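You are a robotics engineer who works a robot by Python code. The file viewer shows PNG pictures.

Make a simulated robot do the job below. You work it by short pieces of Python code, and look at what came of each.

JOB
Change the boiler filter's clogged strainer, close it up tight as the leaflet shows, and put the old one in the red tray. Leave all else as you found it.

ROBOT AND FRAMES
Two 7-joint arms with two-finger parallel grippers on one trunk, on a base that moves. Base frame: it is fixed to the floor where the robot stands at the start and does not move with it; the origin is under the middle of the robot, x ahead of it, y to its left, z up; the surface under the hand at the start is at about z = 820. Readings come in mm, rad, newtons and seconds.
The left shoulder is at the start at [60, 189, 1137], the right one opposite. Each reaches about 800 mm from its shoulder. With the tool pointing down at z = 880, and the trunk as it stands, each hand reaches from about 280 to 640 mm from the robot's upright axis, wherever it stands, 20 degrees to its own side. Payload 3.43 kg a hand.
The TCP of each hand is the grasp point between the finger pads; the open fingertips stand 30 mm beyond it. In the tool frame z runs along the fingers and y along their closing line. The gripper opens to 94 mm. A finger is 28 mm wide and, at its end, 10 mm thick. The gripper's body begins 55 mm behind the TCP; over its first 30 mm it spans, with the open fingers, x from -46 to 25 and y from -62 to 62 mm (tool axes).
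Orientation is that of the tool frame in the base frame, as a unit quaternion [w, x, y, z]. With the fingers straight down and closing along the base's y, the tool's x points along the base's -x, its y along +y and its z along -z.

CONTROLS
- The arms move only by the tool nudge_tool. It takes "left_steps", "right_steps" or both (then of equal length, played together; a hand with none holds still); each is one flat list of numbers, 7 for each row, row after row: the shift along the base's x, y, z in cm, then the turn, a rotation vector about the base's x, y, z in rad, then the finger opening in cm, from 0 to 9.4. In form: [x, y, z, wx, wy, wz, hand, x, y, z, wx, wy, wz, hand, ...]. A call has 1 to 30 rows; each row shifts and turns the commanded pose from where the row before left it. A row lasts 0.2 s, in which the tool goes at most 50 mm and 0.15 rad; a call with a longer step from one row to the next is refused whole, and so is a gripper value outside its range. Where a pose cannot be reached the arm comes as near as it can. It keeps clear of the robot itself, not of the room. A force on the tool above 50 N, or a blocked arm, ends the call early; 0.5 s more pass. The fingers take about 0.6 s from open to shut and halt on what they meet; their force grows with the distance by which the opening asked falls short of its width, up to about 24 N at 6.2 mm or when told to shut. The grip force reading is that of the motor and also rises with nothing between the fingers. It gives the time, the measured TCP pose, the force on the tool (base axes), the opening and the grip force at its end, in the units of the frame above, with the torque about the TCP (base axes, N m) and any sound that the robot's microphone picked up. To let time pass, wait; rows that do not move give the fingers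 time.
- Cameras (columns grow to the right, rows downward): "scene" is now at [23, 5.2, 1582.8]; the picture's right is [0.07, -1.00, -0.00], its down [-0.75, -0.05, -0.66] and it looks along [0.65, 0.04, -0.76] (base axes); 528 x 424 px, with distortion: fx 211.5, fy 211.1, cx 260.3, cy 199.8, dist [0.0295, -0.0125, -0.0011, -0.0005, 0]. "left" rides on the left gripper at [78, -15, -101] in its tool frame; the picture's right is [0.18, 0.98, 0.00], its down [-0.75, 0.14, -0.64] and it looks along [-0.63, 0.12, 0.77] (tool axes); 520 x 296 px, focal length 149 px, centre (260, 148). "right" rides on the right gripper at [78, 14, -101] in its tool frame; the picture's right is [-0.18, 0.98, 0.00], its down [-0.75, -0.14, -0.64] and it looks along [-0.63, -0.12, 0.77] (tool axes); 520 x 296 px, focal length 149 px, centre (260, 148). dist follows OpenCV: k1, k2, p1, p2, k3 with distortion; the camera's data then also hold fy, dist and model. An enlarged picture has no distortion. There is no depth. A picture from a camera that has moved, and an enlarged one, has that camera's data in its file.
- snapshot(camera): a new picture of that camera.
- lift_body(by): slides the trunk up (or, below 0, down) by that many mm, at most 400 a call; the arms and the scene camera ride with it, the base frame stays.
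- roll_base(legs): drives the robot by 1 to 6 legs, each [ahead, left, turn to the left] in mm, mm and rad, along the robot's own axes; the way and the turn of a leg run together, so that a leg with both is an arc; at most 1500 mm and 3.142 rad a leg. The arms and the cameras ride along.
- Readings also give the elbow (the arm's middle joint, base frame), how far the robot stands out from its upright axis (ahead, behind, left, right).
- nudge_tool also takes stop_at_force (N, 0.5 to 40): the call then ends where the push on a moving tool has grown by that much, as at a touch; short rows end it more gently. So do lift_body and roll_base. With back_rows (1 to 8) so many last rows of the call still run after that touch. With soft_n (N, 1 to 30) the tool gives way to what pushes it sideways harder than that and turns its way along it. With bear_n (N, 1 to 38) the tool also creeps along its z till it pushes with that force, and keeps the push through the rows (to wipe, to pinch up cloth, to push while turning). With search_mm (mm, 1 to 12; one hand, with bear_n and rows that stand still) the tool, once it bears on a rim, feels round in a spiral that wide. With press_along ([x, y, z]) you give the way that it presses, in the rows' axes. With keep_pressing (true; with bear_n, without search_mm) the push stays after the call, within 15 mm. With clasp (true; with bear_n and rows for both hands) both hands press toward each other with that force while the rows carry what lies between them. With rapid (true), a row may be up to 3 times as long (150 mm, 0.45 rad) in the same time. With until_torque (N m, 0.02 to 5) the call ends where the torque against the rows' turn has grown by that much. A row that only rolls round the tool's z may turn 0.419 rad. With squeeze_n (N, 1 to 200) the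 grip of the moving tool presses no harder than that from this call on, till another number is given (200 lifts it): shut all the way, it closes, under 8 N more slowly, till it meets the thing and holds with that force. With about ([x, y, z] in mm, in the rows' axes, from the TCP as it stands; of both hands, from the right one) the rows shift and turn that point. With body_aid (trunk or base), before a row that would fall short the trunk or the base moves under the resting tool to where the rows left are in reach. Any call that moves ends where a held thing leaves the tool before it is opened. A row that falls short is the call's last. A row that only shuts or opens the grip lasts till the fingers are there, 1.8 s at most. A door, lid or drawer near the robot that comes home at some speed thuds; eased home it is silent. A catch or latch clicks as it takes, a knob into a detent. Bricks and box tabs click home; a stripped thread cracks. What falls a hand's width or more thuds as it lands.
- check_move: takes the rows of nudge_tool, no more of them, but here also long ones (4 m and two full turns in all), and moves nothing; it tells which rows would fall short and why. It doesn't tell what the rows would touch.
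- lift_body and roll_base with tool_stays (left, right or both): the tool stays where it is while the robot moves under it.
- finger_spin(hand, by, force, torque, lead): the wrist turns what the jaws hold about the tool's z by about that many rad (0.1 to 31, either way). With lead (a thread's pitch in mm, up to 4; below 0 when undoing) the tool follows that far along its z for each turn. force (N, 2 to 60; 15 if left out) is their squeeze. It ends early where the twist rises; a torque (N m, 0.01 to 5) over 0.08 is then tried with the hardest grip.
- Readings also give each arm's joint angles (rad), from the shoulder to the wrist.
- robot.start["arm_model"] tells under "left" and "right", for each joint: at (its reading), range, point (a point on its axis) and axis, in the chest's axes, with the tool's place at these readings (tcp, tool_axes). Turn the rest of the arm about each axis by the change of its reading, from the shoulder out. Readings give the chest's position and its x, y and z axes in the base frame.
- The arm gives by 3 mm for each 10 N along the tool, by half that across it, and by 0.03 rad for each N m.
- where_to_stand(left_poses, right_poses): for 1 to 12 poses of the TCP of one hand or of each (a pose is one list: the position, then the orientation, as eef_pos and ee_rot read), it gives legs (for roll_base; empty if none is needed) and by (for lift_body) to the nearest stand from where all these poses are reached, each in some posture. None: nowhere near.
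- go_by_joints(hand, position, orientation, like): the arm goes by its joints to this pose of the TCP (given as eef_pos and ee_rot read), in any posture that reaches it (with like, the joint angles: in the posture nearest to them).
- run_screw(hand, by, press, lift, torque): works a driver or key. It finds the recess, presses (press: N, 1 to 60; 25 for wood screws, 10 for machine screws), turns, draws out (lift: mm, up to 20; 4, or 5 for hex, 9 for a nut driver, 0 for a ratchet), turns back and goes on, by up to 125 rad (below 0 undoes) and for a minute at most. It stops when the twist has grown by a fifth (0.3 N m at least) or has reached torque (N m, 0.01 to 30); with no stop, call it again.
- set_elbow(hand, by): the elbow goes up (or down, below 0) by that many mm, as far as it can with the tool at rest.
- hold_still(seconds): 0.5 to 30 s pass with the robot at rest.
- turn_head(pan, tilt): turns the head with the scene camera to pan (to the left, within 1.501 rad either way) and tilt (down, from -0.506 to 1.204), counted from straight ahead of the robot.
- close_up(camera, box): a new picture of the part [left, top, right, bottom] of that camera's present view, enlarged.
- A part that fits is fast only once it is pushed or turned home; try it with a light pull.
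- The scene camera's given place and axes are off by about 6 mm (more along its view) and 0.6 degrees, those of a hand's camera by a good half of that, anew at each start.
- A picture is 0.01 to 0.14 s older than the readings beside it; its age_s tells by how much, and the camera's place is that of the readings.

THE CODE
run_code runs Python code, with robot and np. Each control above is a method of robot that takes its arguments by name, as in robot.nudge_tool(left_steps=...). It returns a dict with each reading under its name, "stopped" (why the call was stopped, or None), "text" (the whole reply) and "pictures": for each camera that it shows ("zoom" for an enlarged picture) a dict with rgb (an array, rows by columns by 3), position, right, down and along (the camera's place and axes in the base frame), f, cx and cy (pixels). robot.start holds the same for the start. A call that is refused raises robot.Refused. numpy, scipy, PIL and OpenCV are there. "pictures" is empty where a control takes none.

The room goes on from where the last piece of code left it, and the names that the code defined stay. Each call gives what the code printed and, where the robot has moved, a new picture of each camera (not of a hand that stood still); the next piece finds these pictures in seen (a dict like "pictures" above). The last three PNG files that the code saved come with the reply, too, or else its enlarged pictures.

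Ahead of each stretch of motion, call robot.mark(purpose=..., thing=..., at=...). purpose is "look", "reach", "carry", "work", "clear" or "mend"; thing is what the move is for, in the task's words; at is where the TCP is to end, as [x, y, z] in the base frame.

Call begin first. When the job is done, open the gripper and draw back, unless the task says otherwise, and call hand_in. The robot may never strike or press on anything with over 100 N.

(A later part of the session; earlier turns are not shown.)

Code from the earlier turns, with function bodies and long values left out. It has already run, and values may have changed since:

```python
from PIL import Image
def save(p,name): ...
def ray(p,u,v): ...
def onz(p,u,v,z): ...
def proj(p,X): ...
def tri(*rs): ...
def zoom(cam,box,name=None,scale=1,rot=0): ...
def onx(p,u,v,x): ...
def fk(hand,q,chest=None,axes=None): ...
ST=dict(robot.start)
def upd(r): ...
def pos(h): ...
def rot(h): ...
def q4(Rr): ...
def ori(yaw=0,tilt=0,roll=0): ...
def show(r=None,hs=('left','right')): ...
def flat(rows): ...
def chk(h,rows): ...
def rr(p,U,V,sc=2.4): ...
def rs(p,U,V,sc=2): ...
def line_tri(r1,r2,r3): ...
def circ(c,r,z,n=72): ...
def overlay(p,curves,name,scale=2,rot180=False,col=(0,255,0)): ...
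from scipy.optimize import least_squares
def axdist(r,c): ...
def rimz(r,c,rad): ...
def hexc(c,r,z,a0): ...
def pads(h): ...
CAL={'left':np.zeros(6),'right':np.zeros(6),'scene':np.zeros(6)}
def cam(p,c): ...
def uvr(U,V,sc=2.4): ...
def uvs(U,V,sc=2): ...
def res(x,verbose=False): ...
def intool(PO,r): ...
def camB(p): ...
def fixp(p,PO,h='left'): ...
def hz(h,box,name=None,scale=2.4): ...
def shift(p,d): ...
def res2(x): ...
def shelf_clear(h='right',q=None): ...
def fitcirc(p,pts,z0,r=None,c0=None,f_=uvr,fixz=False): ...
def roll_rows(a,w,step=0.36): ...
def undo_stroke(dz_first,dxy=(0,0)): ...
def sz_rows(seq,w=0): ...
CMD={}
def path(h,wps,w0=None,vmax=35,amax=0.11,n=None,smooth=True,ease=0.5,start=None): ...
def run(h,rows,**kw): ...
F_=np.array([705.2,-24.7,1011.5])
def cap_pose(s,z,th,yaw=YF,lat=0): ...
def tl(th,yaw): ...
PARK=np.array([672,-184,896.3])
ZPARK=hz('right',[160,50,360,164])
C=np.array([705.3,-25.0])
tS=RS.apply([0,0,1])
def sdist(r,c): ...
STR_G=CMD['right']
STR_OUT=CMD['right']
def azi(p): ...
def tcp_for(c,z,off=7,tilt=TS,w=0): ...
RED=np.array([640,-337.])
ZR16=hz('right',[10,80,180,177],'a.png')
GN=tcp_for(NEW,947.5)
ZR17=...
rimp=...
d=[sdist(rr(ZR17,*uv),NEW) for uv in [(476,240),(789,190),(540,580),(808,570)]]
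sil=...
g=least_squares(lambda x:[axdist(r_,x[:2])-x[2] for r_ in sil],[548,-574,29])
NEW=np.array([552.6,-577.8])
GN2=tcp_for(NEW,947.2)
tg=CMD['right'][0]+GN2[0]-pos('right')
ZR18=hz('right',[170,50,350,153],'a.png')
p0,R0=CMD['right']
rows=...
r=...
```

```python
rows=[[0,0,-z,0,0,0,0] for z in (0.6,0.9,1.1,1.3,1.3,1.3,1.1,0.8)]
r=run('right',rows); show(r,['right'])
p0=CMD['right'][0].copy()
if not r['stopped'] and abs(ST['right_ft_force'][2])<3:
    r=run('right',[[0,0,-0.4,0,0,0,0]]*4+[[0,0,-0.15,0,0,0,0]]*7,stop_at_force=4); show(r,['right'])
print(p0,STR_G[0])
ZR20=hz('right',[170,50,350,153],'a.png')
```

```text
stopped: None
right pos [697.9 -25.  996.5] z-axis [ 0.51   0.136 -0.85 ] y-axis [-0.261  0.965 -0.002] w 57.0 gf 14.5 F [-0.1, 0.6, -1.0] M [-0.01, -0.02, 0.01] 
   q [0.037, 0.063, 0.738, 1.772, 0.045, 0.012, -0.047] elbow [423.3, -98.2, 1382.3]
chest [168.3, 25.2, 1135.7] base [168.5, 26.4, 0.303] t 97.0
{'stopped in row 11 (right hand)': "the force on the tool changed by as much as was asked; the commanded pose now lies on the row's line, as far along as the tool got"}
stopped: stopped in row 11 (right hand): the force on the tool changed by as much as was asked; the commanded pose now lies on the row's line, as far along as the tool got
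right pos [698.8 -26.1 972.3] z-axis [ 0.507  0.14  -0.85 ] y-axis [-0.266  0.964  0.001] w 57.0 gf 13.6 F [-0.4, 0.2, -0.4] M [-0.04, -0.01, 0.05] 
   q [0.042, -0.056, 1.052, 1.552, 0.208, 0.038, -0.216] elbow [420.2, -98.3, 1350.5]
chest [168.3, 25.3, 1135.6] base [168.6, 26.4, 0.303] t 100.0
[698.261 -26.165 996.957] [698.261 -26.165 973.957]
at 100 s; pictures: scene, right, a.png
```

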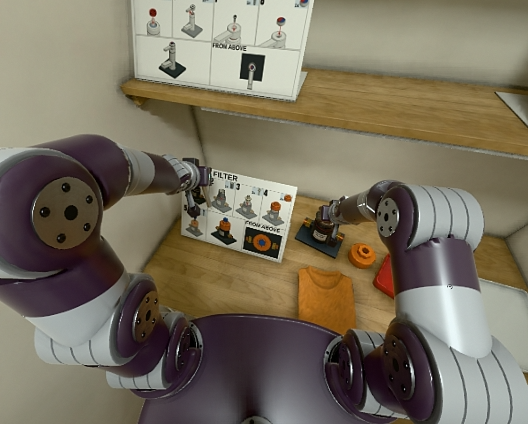

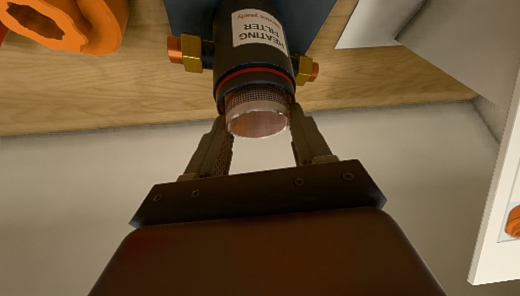

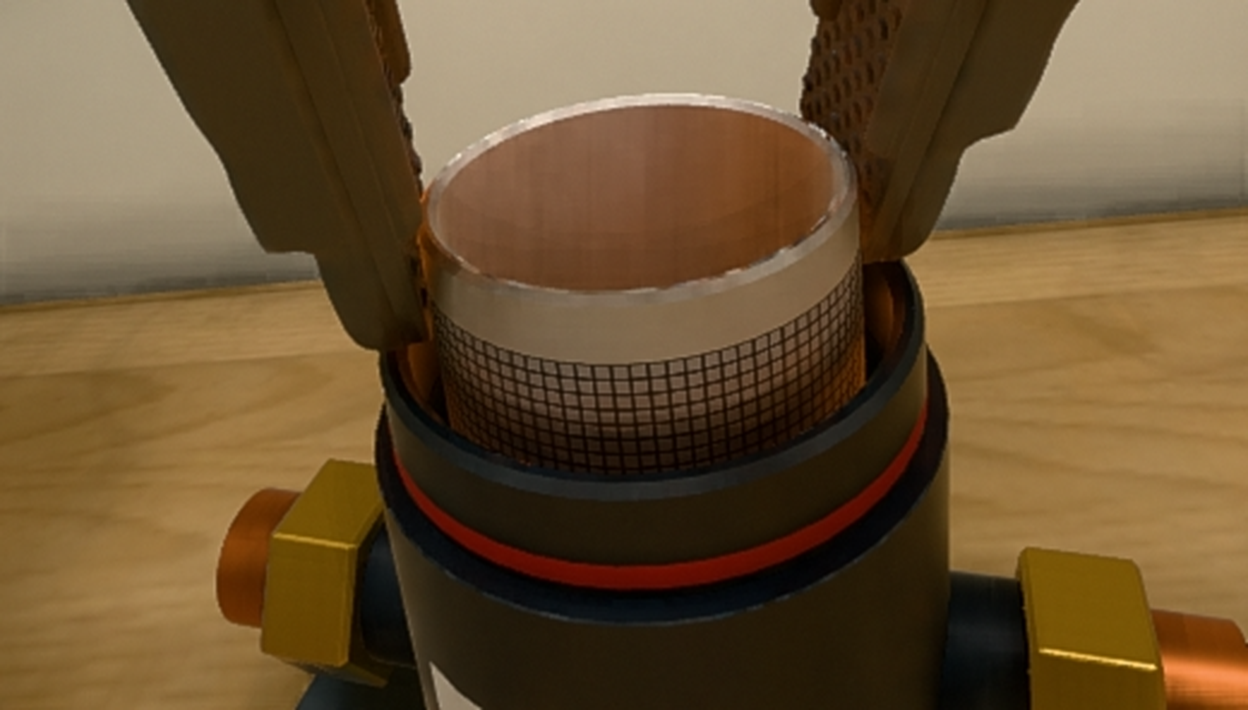

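```python
CMD['right']=(STR_G[0]+[0,0,-1.2],STR_G[1]); p0,R0=CMD['right']
GV=tcp_for(RED,970.8); tR=GV[1].apply([0,0,1])
robot.mark(purpose='clear',thing='new strainer',at=(p0-55*tS).tolist())
r=run('right',[[0,0,0,0,0,0,7.2]],squeeze_n=200)
ZR21=hz('right',[170,50,350,153],'b.png')
rows=path('right',[(p0-50*tS,R0,72),tcp_for([700,-180],1030,off=32,w=60),(GV[0]-48*tR,GV[1],50)],w0=72,vmax=30)
r=chk('right',rows); print(len(rows))
if 'every row' in r['text']:
    robot.mark(purpose='reach',thing='sleeve of the boiler filter',at=GV[0].tolist())
    r=run('right',rows); show(r,['right'])
    ZR22=hz('right',[170,45,350,148],'a.png')
    overlay(ZR22,[circ(RED,29,934.6),circ(RED,12,962.8)]+pads('right'),'a.png',2.4,True)
    zoom('scene',[298,195,352,250],'c.png',2)
```

```text
{'right_mean force': [0.06, -0.06, 0.25]}
every row is in reach
16
stopped: None
right pos [ 610.8 -321.7 1011.6] z-axis [ 0.459 -0.252 -0.852] y-axis [0.484 0.875 0.002] w 50.0 gf 0.1 F [0.0, -0.4, -0.2] M [0.01, 0.01, 0.0] 
   q [0.81, -0.195, 0.867, 1.901, 0.284, 0.017, -0.29] elbow [362.5, -185.4, 1399.1]
chest [168.1, 24.7, 1135.7] base [168.6, 26.4, 0.303] t 104.5
at 105 s; pictures: scene, right, b.png, a.png, c.png
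```

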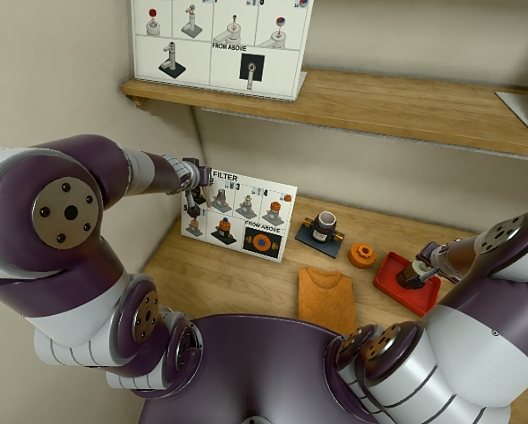

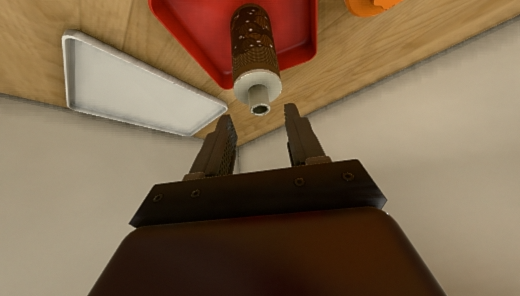

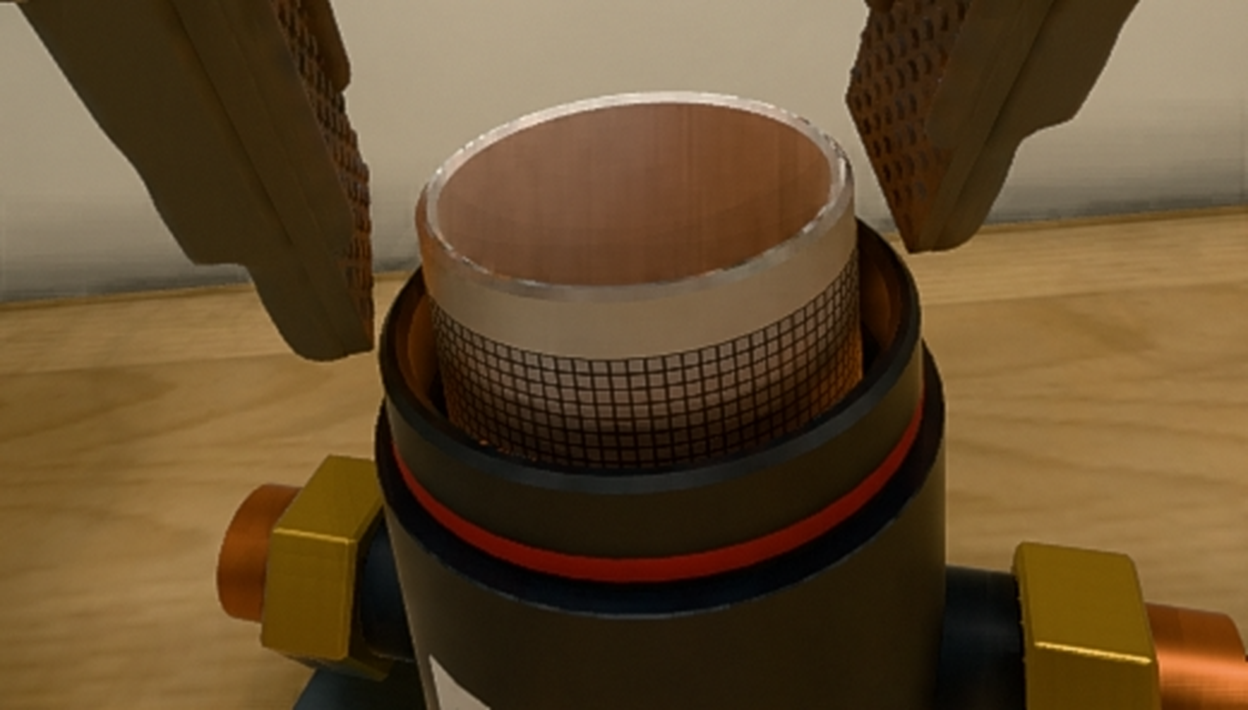

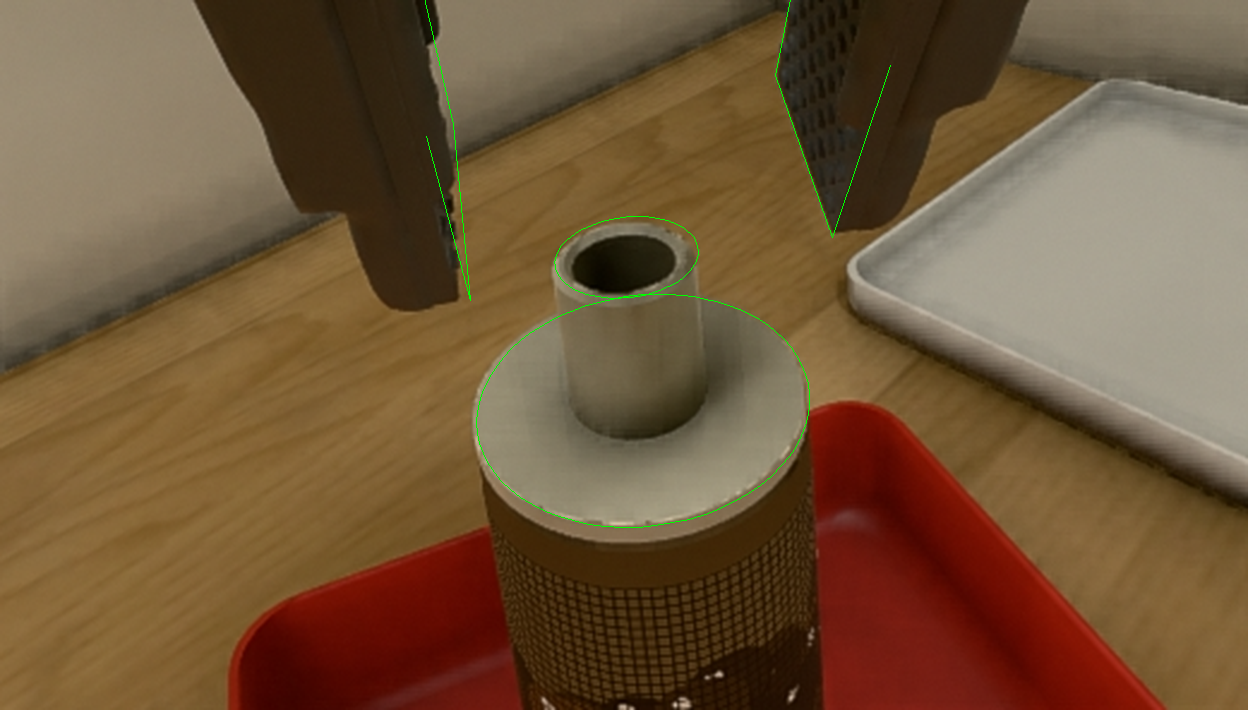

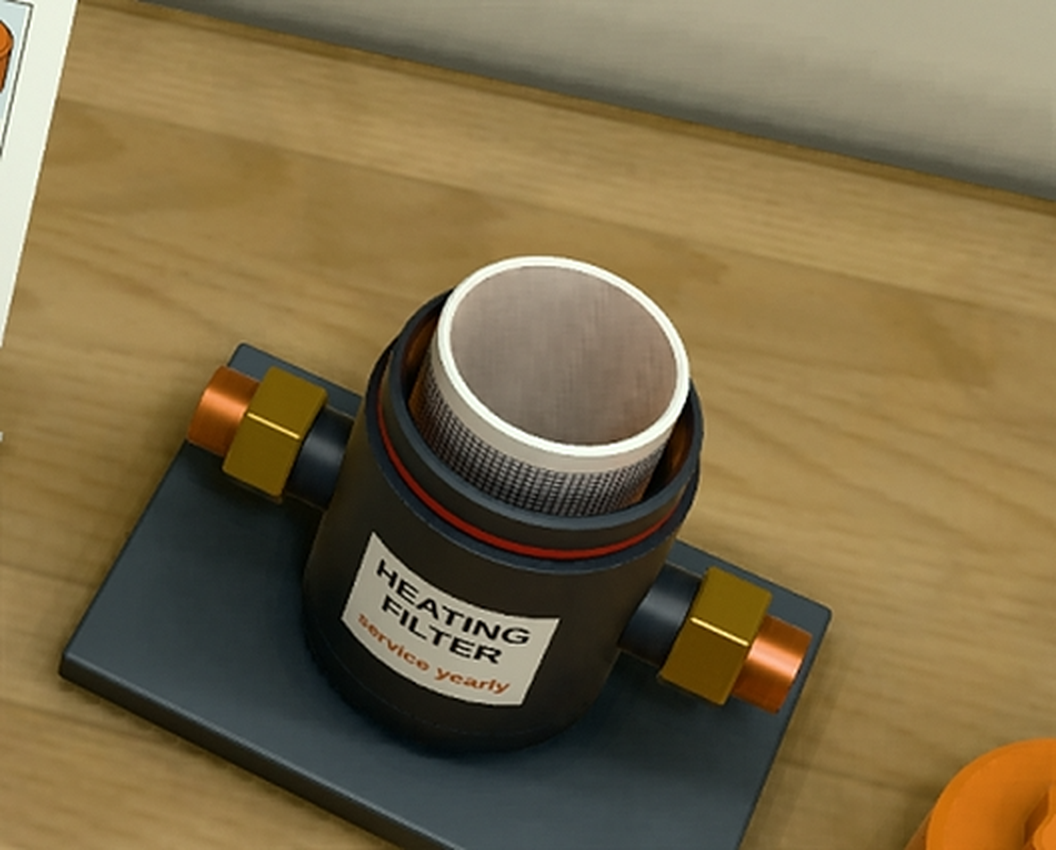

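```python
r=run('right',np.vstack([path('right',[(GV[0],GV[1],34)],w0=50,vmax=14),[[0,0,0,0,0,0,0]]])); show(r,['right'])
SLV_G=CMD['right']
hz('right',[170,45,350,148],'a.png')
if 21<ST['right_width']<26:
    robot.mark(purpose='carry',thing='sleeve of the boiler filter',at=(STR_G[0]+[0,0,23]).tolist())
    r=run('right',[[0,0,0.4,0,0,0,0]]*5); show(r,['right'])
    ZR23=hz('right',[150,10,370,135],'b.png')
```

```text
stopped: None
right pos [ 632.3 -332.3  971.6] z-axis [ 0.459 -0.248 -0.853] y-axis [0.483 0.875 0.006] w 22.5 gf 23.5 F [0.3, -0.4, 0.0] M [-0.04, 0.01, 0.01] 
   q [0.81, -0.19, 1.15, 1.611, 0.314, 0.023, -0.316] elbow [383.4, -199.2, 1357.1]
chest [168.7, 24.6, 1137.9] base [168.6, 26.4, 0.303] t 107.2
stopped: None
right pos [ 632.9 -332.6  992.2] z-axis [ 0.46  -0.248 -0.852] y-axis [0.483 0.875 0.006] w 22.5 gf 23.6 F [0.1, 0.5, -0.5] M [0.0, 0.0, 0.0] 
   q [0.808, -0.14, 0.979, 1.726, 0.278, 0.024, -0.278] elbow [383.6, -195.0, 1372.2]
chest [168.8, 24.6, 1137.9] base [168.6, 26.4, 0.303] t 108.7
at 109 s; pictures: scene, right, a.png, b.png
```

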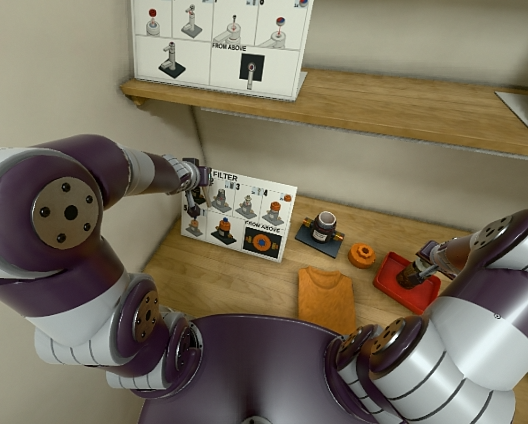

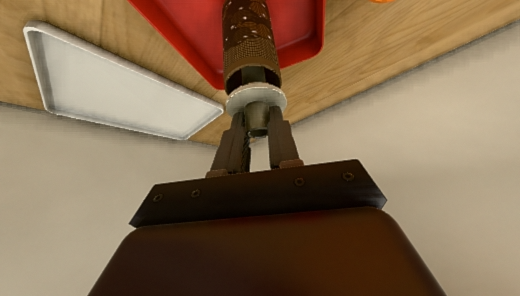

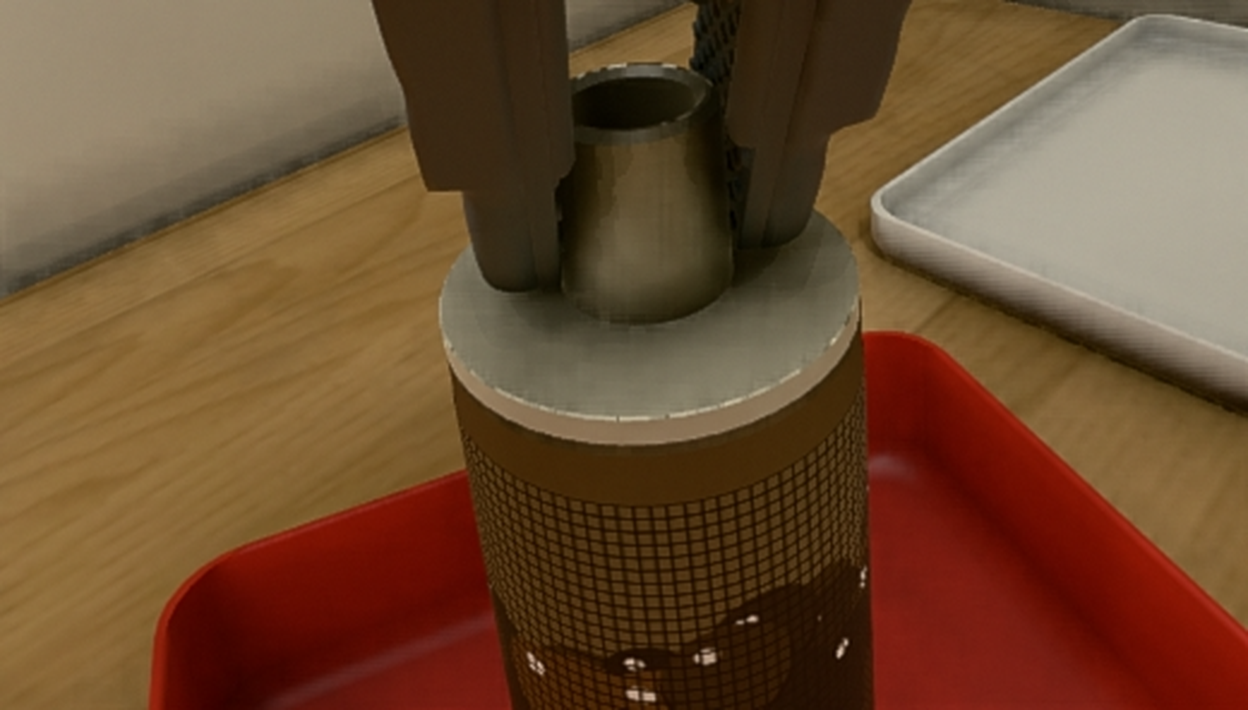

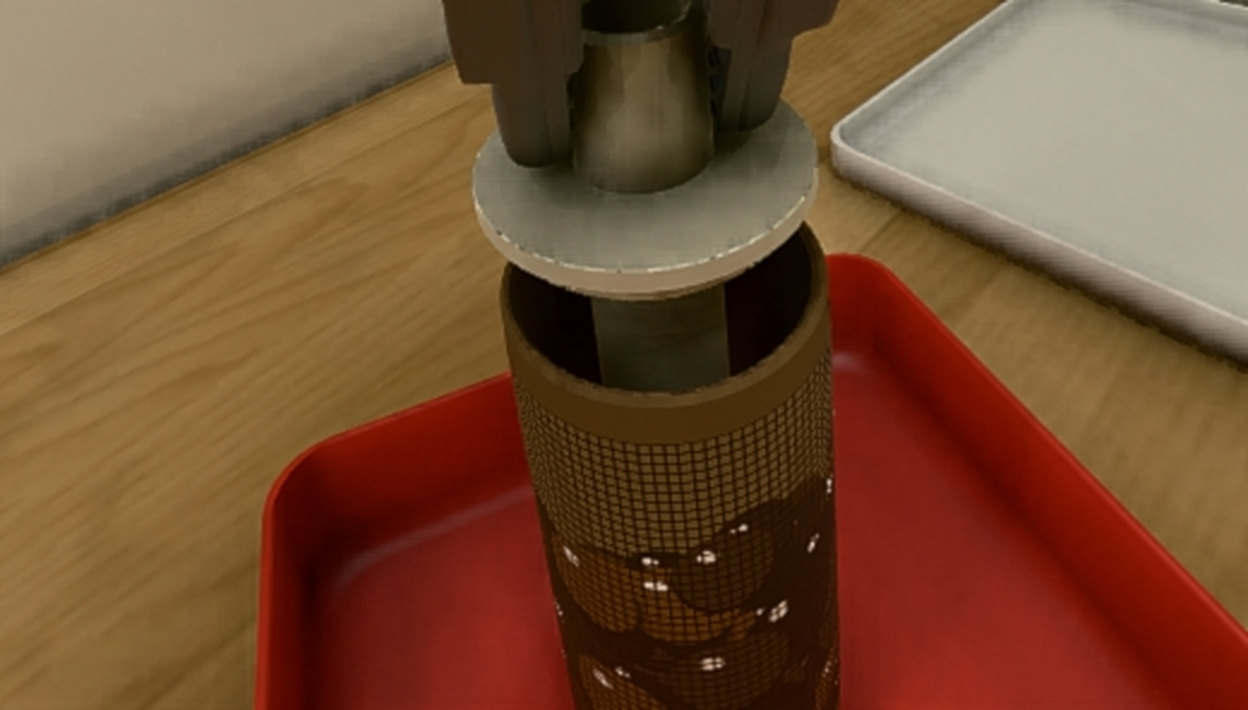

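```python
SLV_IN=(STR_G[0]+[0,0,23],STR_G[1])
rows=path('right',[(SLV_G[0]+[0,0,70],SLV_G[1],0),(SLV_G[0]+[0,0,115],SLV_G[1],0),tcp_for([695,-200],1106),tcp_for([711,-80],1109),(SLV_IN[0]+[0,0,110],SLV_IN[1],0)],w0=0,vmax=27)
r=chk('right',rows); print(len(rows))
if 'every row' in r['text']:
    r=run('right',rows); show(r,['right']); print(shelf_clear())
    ZR24=hz('right',[150,0,370,125],'a.png')
    ZS9=cam(zoom('scene',[295,170,365,240],'b.png',2),CAL['scene'])
```

```text
every row is in reach
21
stopped: None
right pos [ 697.3  -25.5 1105.6] z-axis [ 0.506  0.135 -0.852] y-axis [-0.261  0.965 -0.002] w 22.5 gf 23.5 F [0.3, 0.1, 0.3] M [-0.02, 0.01, 0.02] 
   q [0.038, 0.072, 0.274, 1.946, 0.005, 0.3, -0.009] elbow [375.4, -115.6, 1437.2]
chest [169.5, 25.3, 1138.6] base [168.6, 26.4, 0.303] t 113.8
[(74.0, 1.0), (98.8, 1.0), (75.5, 0.99)]
at 114 s; pictures: scene, right, a.png, b.png
```

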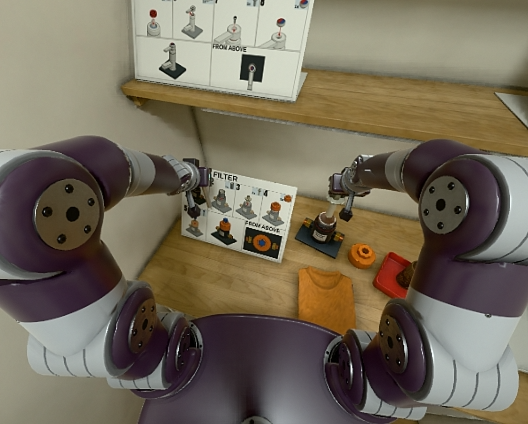

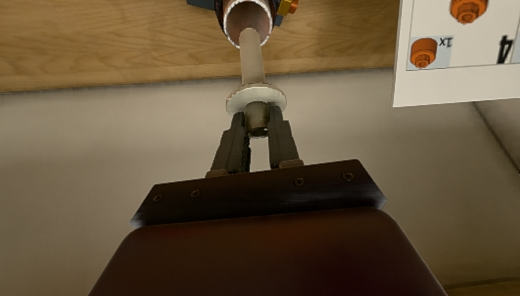

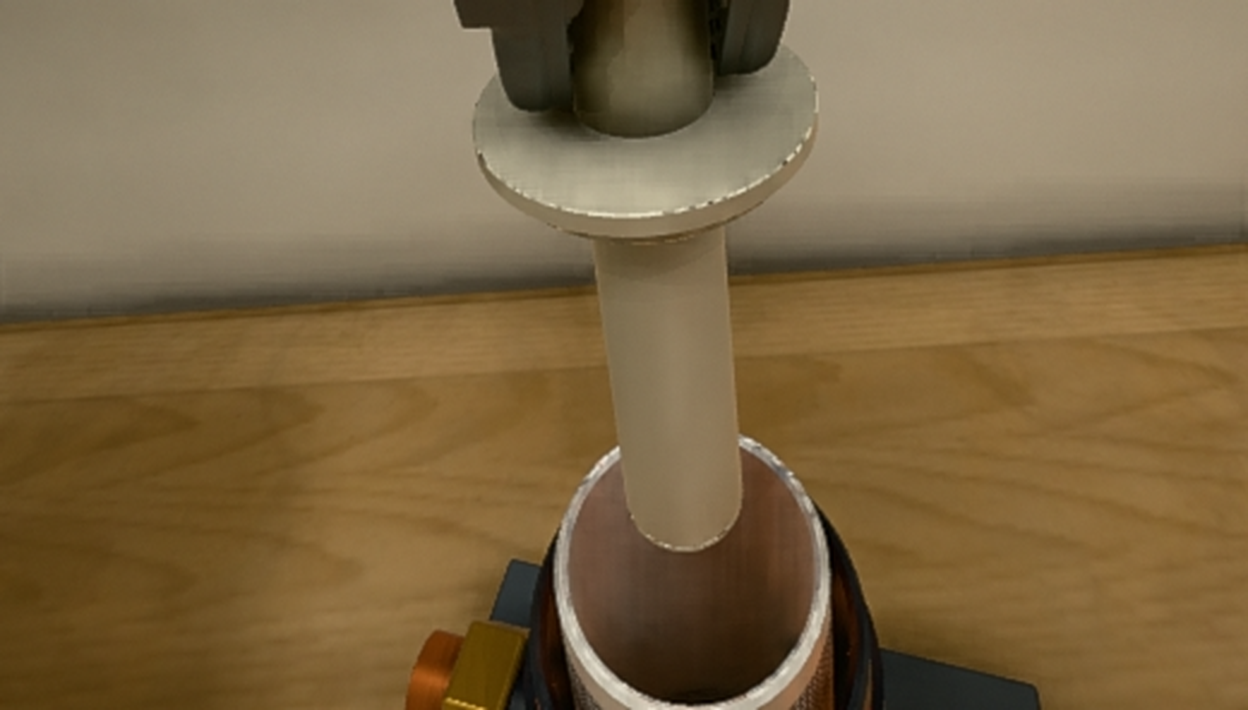

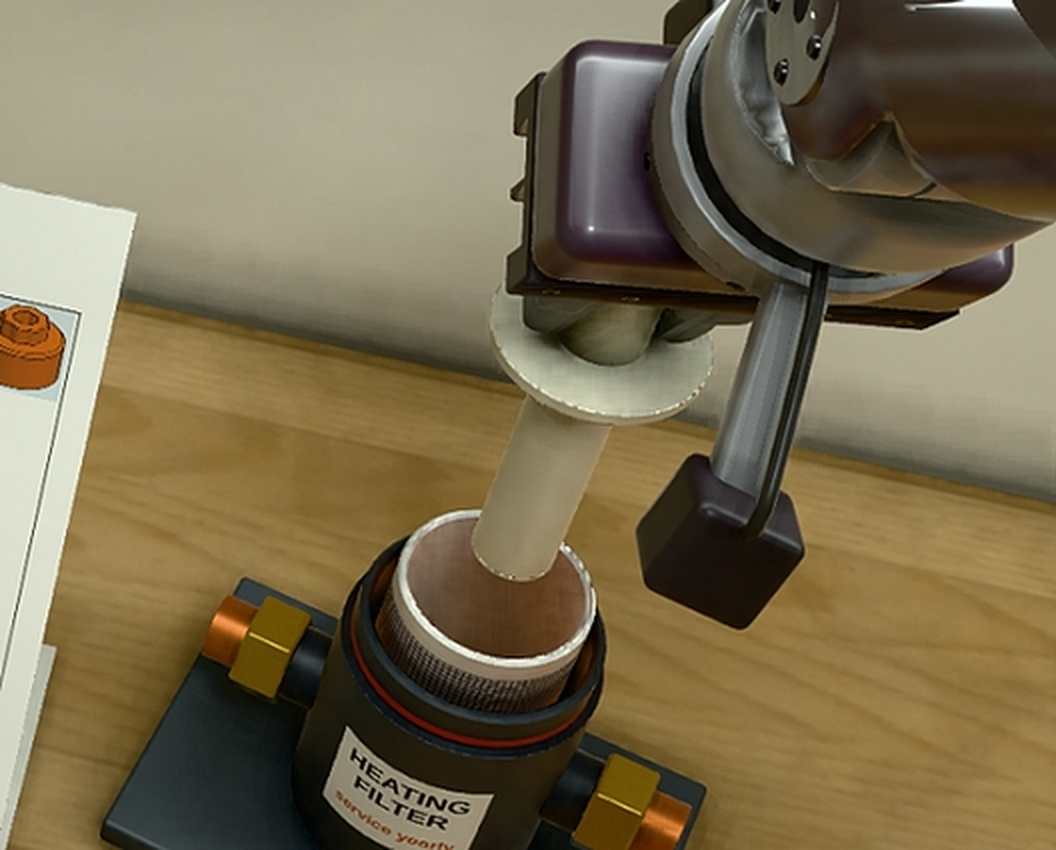

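```python
rows=[[0,0,-z,0,0,0,0] for z in (0.7,1.2,1.5,1.6,1.6,1.5,1.1,0.6)]
r=run('right',rows); show(r,['right'])
ZR25=hz('right',[170,45,350,148],'a.png')
zoom('scene',[300,190,360,245],'b.png',2);
```

```text
stopped: None
right pos [ 697.6  -26.  1009.1] z-axis [ 0.506  0.135 -0.852] y-axis [-0.261  0.965 -0.002] w 22.5 gf 23.4 F [-0.6, 0.3, -1.1] M [0.02, 0.0, -0.02] 
   q [0.037, 0.112, 0.602, 1.855, 0.023, 0.021, -0.026] elbow [424.0, -100.3, 1391.0]
chest [168.2, 26.0, 1137.8] base [168.5, 26.4, 0.303] t 115.9
at 116 s; pictures: scene, right, a.png, b.png
```

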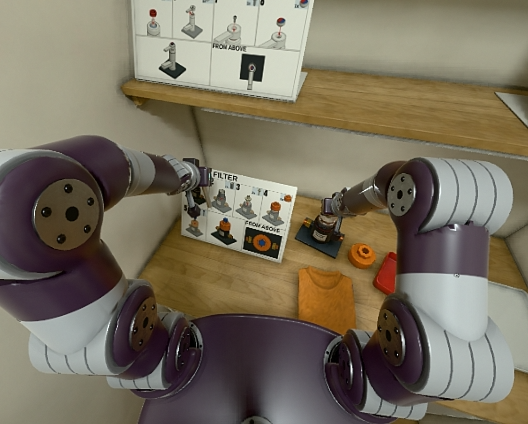

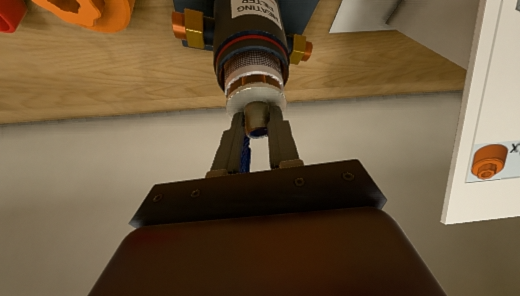

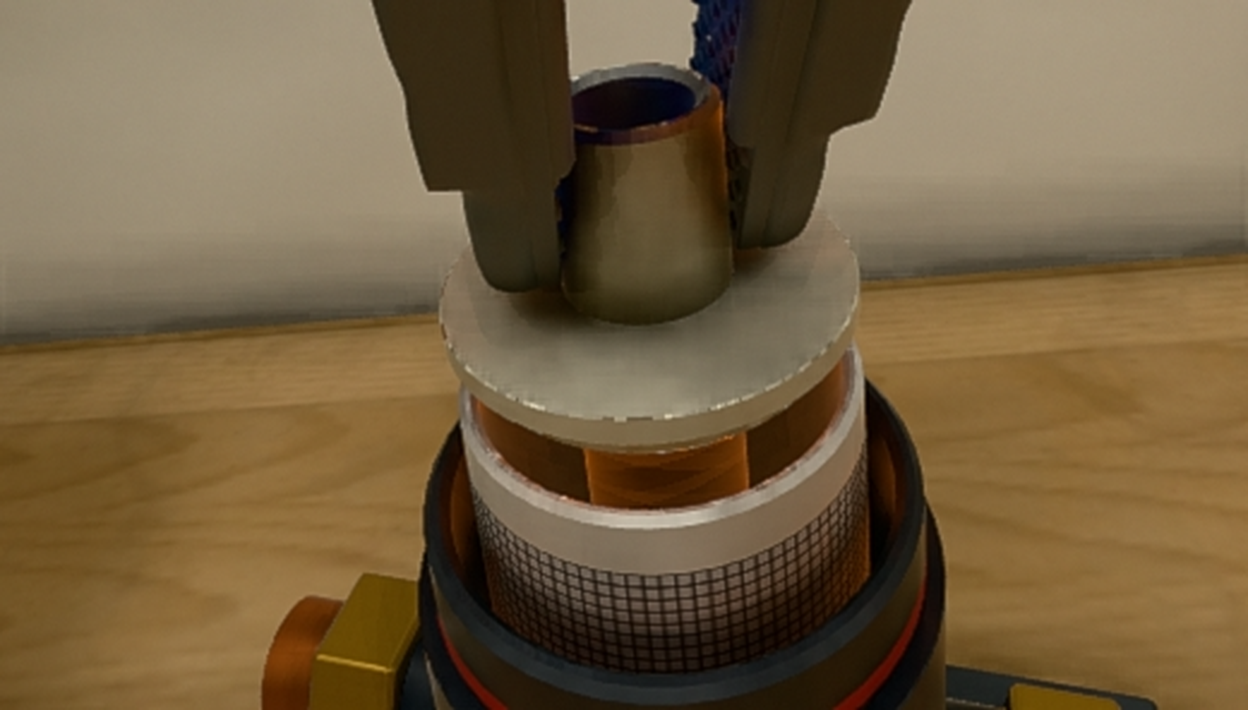

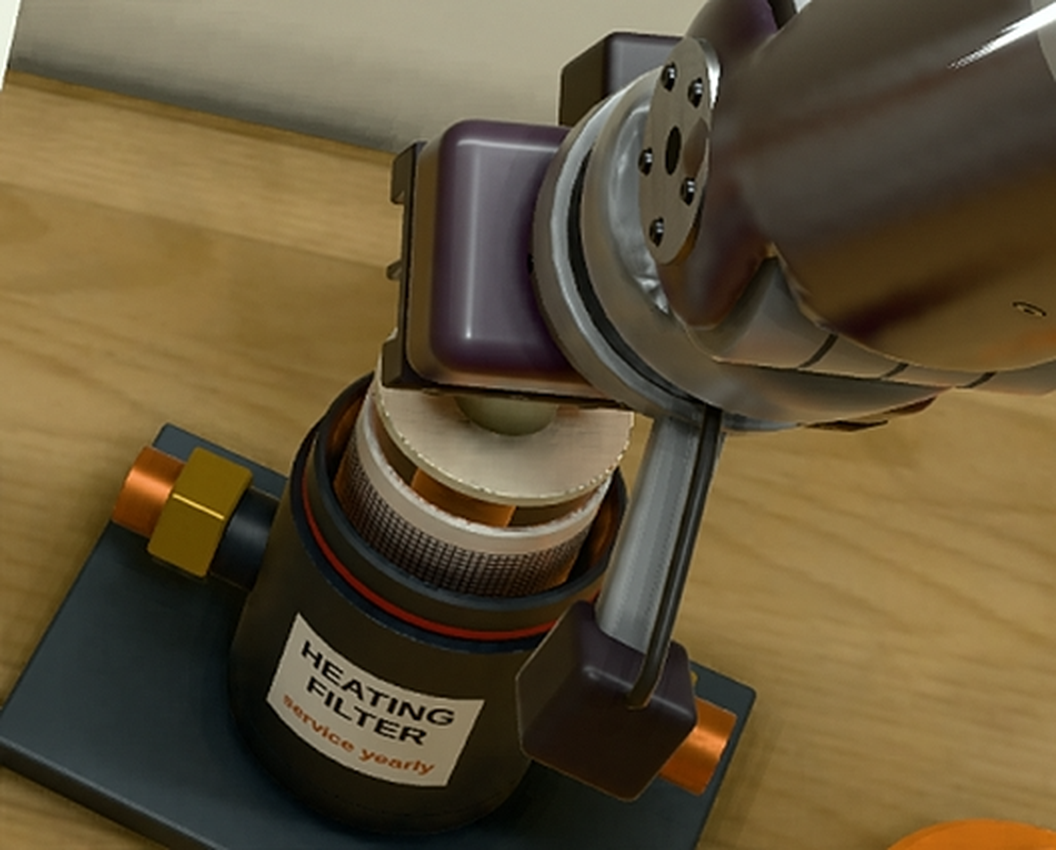

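```python
d=[sdist(rr(ZR25,*uv),C) for uv in [(439,315),(861,290),(461,415),(866,400),(423,530),(925,510)]]; print(d,[(d[i]+d[i+1])/2 for i in (0,2,4)])
p0=CMD['right'][0].copy()
r=run('right',[[0,0,-0.25,0,0,0,0]]*2+[[0,0,-0.15,0,0,0,0]]*8,stop_at_force=4); show(r,['right']); print(p0)
ZR26=hz('right',[170,45,350,148],'a.png')
zoom('scene',[300,190,360,245],'b.png',2);
```

```text
[np.float64(30.352788581135798), np.float64(-27.848522860242106), np.float64(29.868333661775385), np.float64(-28.14546702912548), np.float64(37.828489523397124), np.float64(-36.00926243226215)] [np.float64(1.2521328604468458), np.float64(0.8614333163249519), np.float64(0.9096135455674883)]
{'stopped in row 9 (right hand)': "the force on the tool changed by as much as was asked; the commanded pose now lies on the row's line, as far along as the tool got"}
stopped: stopped in row 9 (right hand): the force on the tool changed by as much as was asked; the commanded pose now lies on the row's line, as far along as the tool got
right pos [697.6 -25.2 997.1] z-axis [ 0.506  0.135 -0.852] y-axis [-0.261  0.965 -0.002] w 22.5 gf 23.9 F [0.2, 0.3, 0.5] M [0.0, -0.01, -0.02] 
   q [0.037, 0.059, 0.742, 1.763, 0.021, 0.024, -0.023] elbow [423.5, -97.4, 1381.5]
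chest [167.7, 25.1, 1137.1] base [168.6, 26.4, 0.303] t 118.2
[ 698.261  -26.165 1008.957]
at 118 s; pictures: scene, right, a.png, b.png
```

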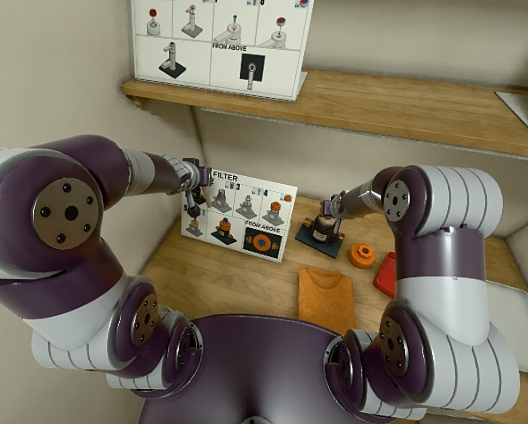

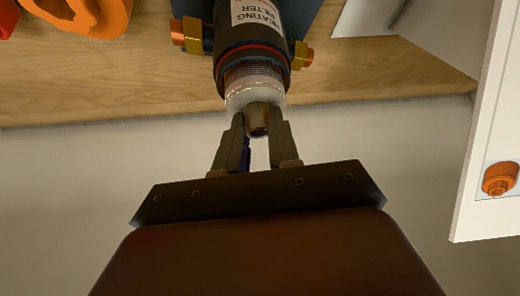

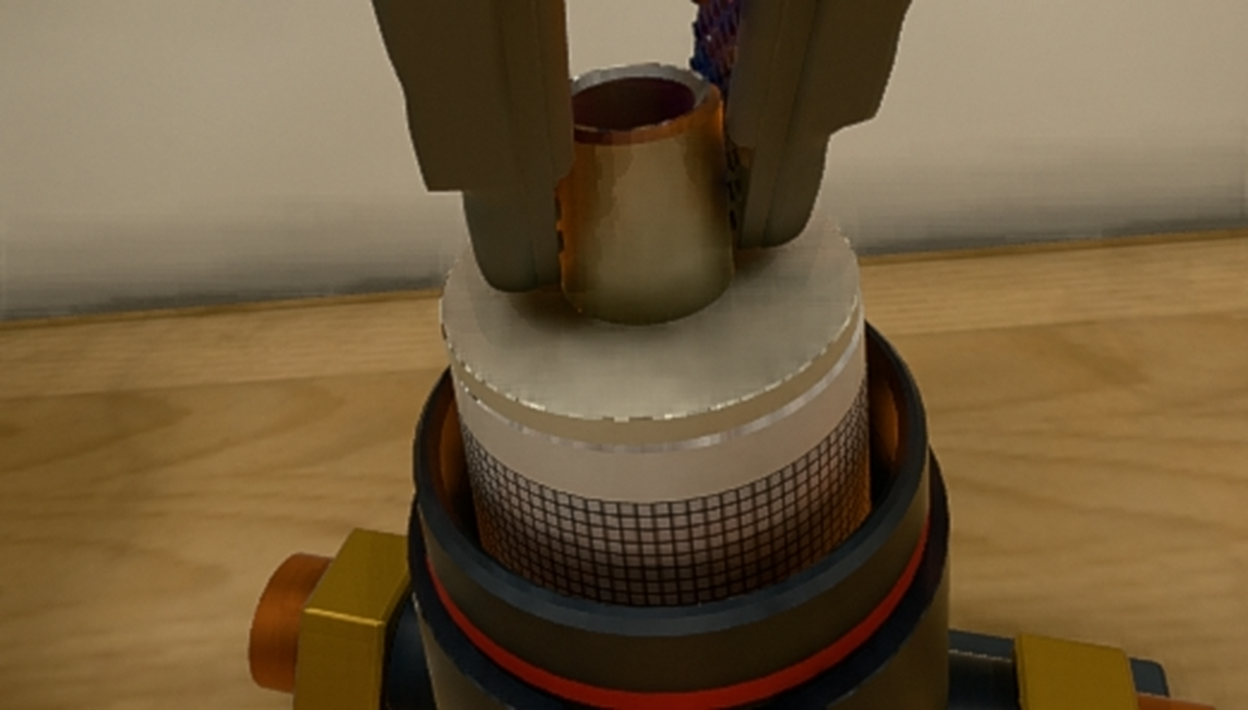

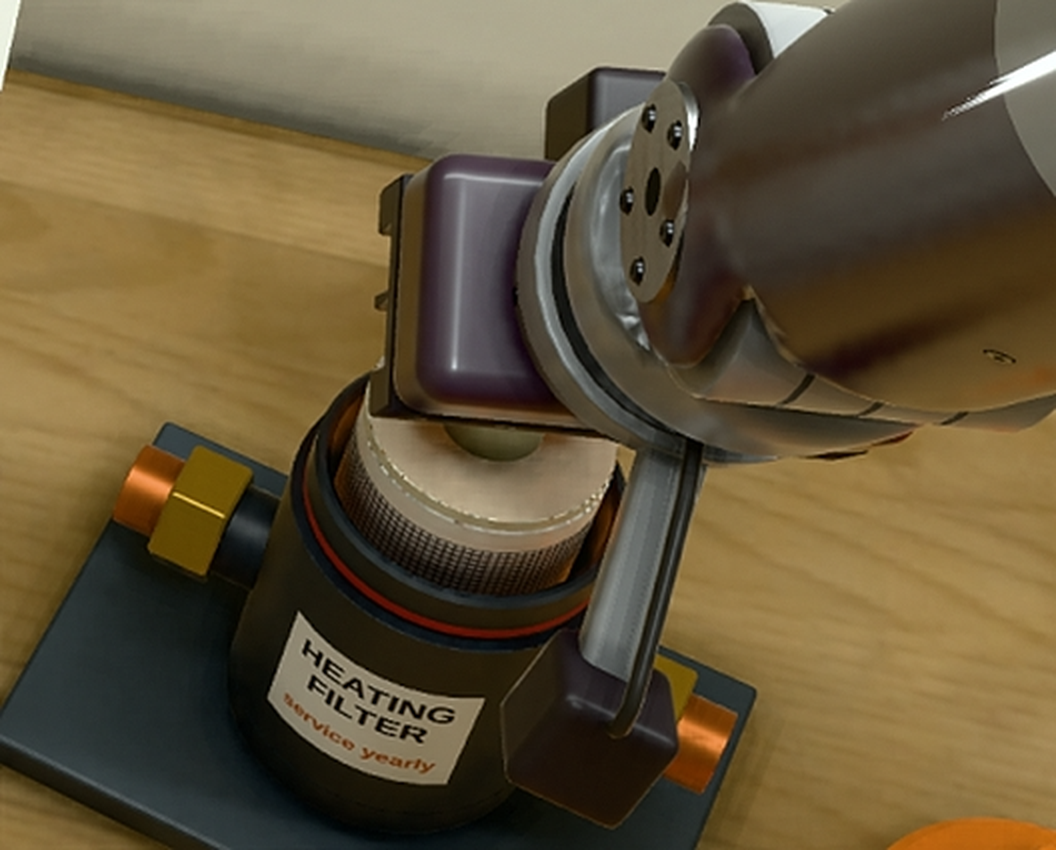

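```python
CMD['right']=(SLV_IN[0]+[0,0,-0.3],SLV_IN[1]); p0,R0=CMD['right']
robot.mark(purpose='clear',thing='sleeve of the boiler filter',at=(p0-45*tS).tolist())
r=run('right',[[0,0,0,0,0,0,4.2]])
RP=ori(np.radians(-10.5))
rows=path('right',[(p0-45*tS,R0,50),([662,-130,1015],ori(0.05,0.3),64),(PARK+[0,0,42],RP,66),(PARK+[0,0,1],RP,62)],w0=42,vmax=26)
r=chk('right',rows); print(len(rows))
if 'every row' in r['text']:
    robot.mark(purpose='reach',thing='cap of the boiler filter',at=PARK.tolist())
    r=run('right',rows); show(r,['right'])
    ZR27=hz('right',[160,50,360,164],'a.png')
    ZS10=cam(zoom('scene',[295,185,365,250],'b.png',2),CAL['scene'])
    Image.fromarray(ZPARK['rgb']).rotate(180).resize((1248,710),Image.LANCZOS).save('c.png')
```

```text
{'right_mean force': [0.13, 0.05, 0.16]}
every row is in reach
15
stopped: None
right pos [ 671.4 -182.4  897.6] z-axis [ 0.002  0.002 -1.   ] y-axis [0.179 0.984 0.002] w 62.4 gf 0.0 F [0.4, 0.1, -0.9] M [-0.02, -0.02, 0.0] 
   q [0.415, 0.433, 0.689, 1.484, 0.009, 0.536, 0.054] elbow [505.4, -159.1, 1315.5]
chest [168.1, 24.7, 1137.0] base [168.6, 26.4, 0.303] t 123.4
at 123 s; pictures: scene, right, a.png, b.png, c.png
```

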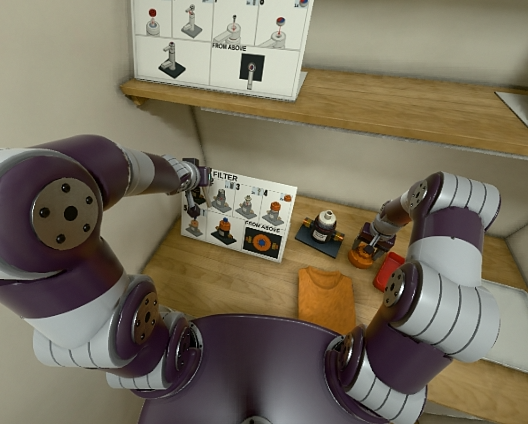

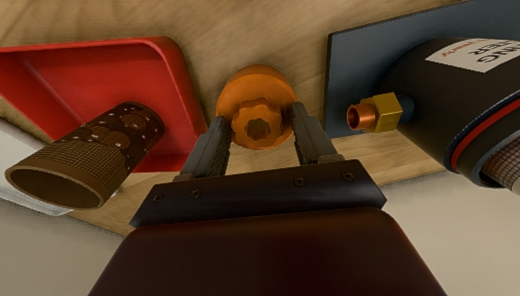

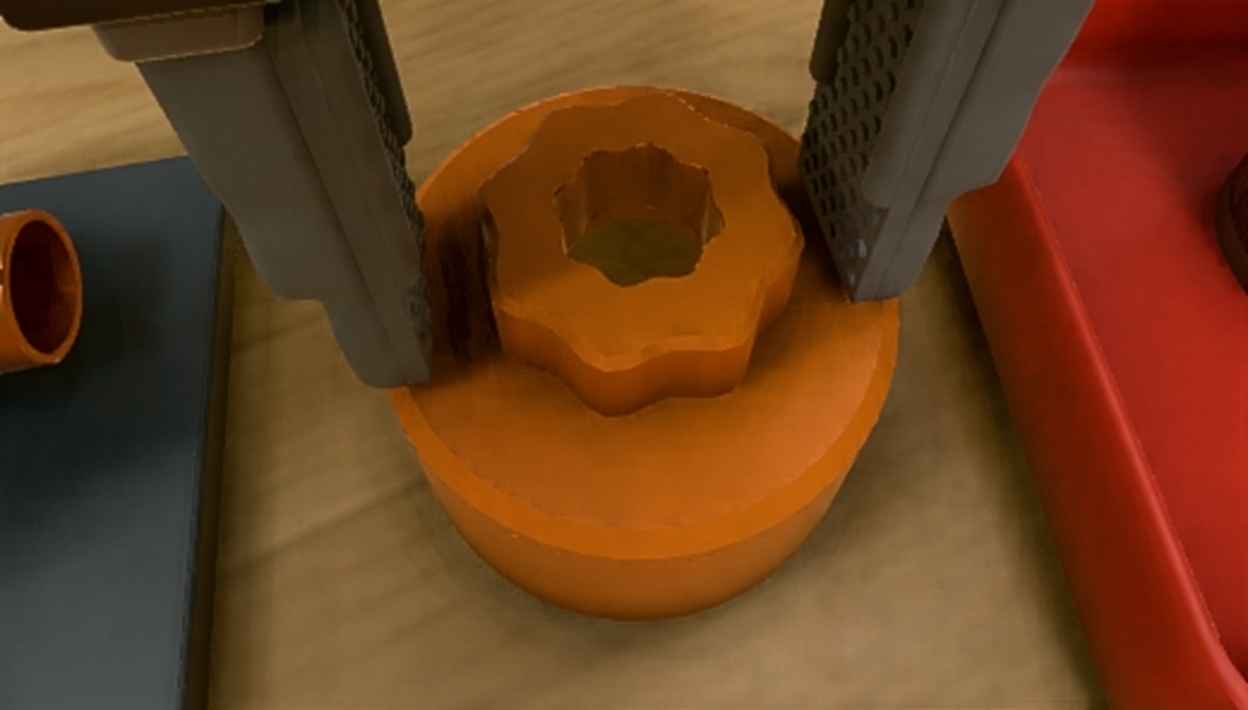

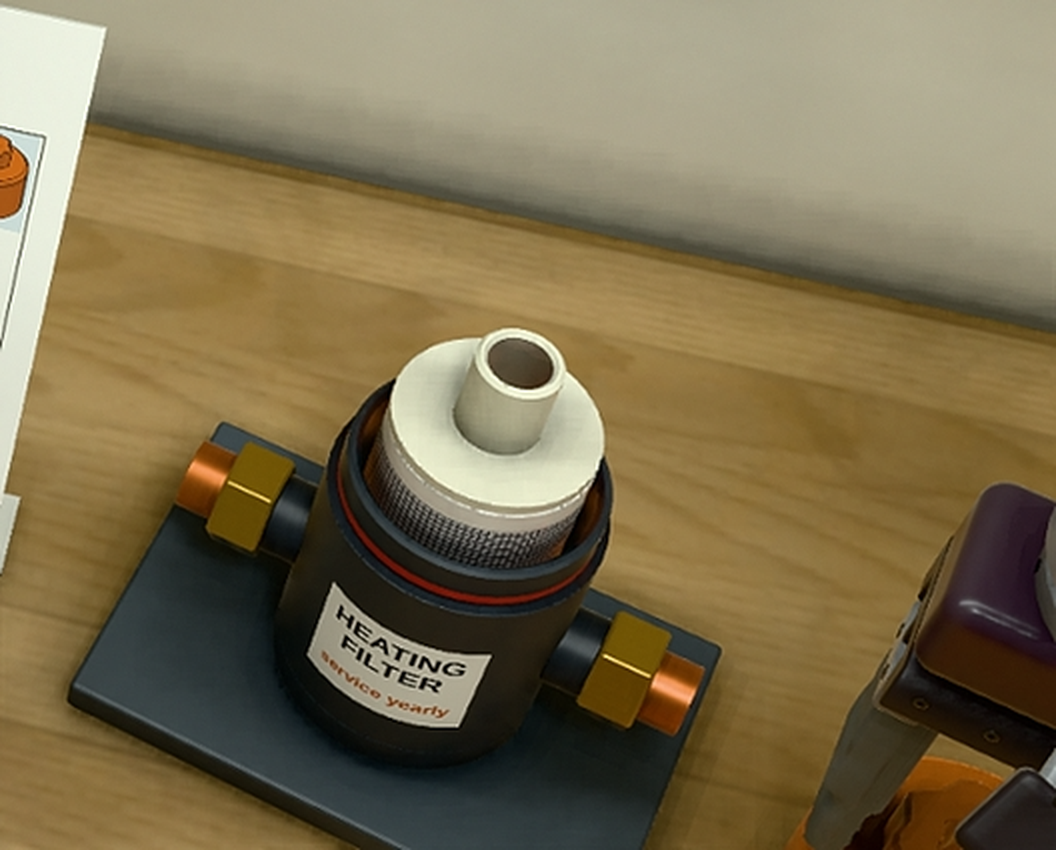

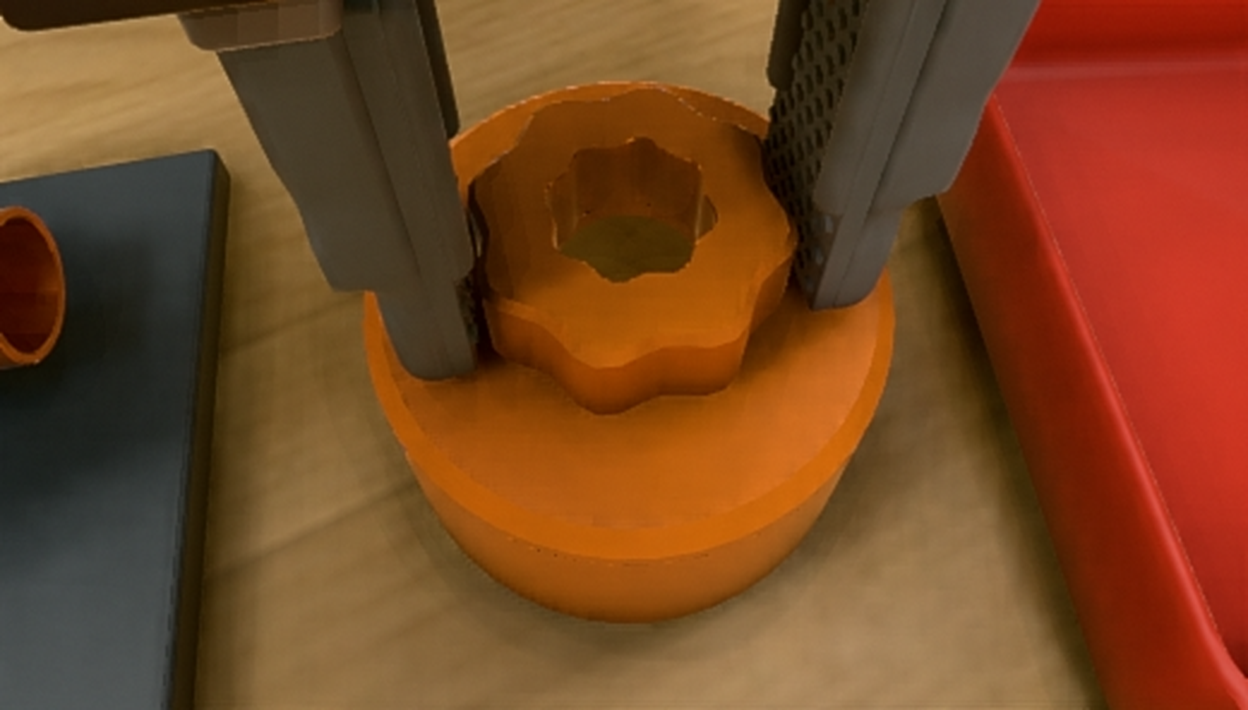

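```python
r=run('right',[[-0.015,-0.08,-0.1,0,0,0,5.6],[0,0,0,0,0,0,0]]); show(r,['right'])
hz('right',[160,50,360,164],'c.png')
rows=path('right',[(PARK+[0,0,20],RP,0),([670,-180,1000],tl(6,55),0),([660,-130,1072],tl(16,125),0),cap_pose(-45,70,18)],w0=0,ease=0.25,n=28)
print(np.linalg.norm(rows[:,3:6],axis=1).max())
r=chk('right',rows)
if 'every row' in r['text'] and 48<ST['right_width']<51:
    robot.mark(purpose='carry',thing='cap of the boiler filter',at=F_.tolist())
    r=run('right',rows); show(r,['right']); print(shelf_clear())
    hz('right',[160,50,360,164],'a.png')
    zoom('scene',[295,175,365,245],'b.png',2);
```

```text
stopped: None
right pos [ 672.6 -184.6  898.4] z-axis [ 0.     0.002 -1.   ] y-axis [0.179 0.984 0.002] w 49.5 gf 23.8 F [-0.4, 0.6, 3.4] M [0.12, 0.01, 0.0] 
   q [0.419, 0.436, 0.688, 1.48, 0.009, 0.538, 0.051] elbow [503.1, -165.1, 1317.6]
chest [167.8, 24.9, 1137.0] base [168.5, 26.4, 0.303] t 124.4
0.12931481096292272
every row is in reach
stopped: None
right pos [ 661.8  -36.9 1082. ] z-axis [ 0.299  0.079 -0.951] y-axis [-0.165 -0.977 -0.133] w 49.5 gf 23.4 F [0.1, 0.1, -1.0] M [-0.01, 0.02, 0.03] 
   q [0.037, -0.082, 0.597, 1.717, -0.002, 0.595, -2.695] elbow [371.8, -112.6, 1416.6]
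chest [167.8, 25.0, 1137.0] base [168.6, 26.4, 0.303] t 130.6
[(73.1, 1.0), (96.9, 1.0), (76.3, 0.98)]
at 131 s; pictures: scene, right, c.png, a.png, b.png
```

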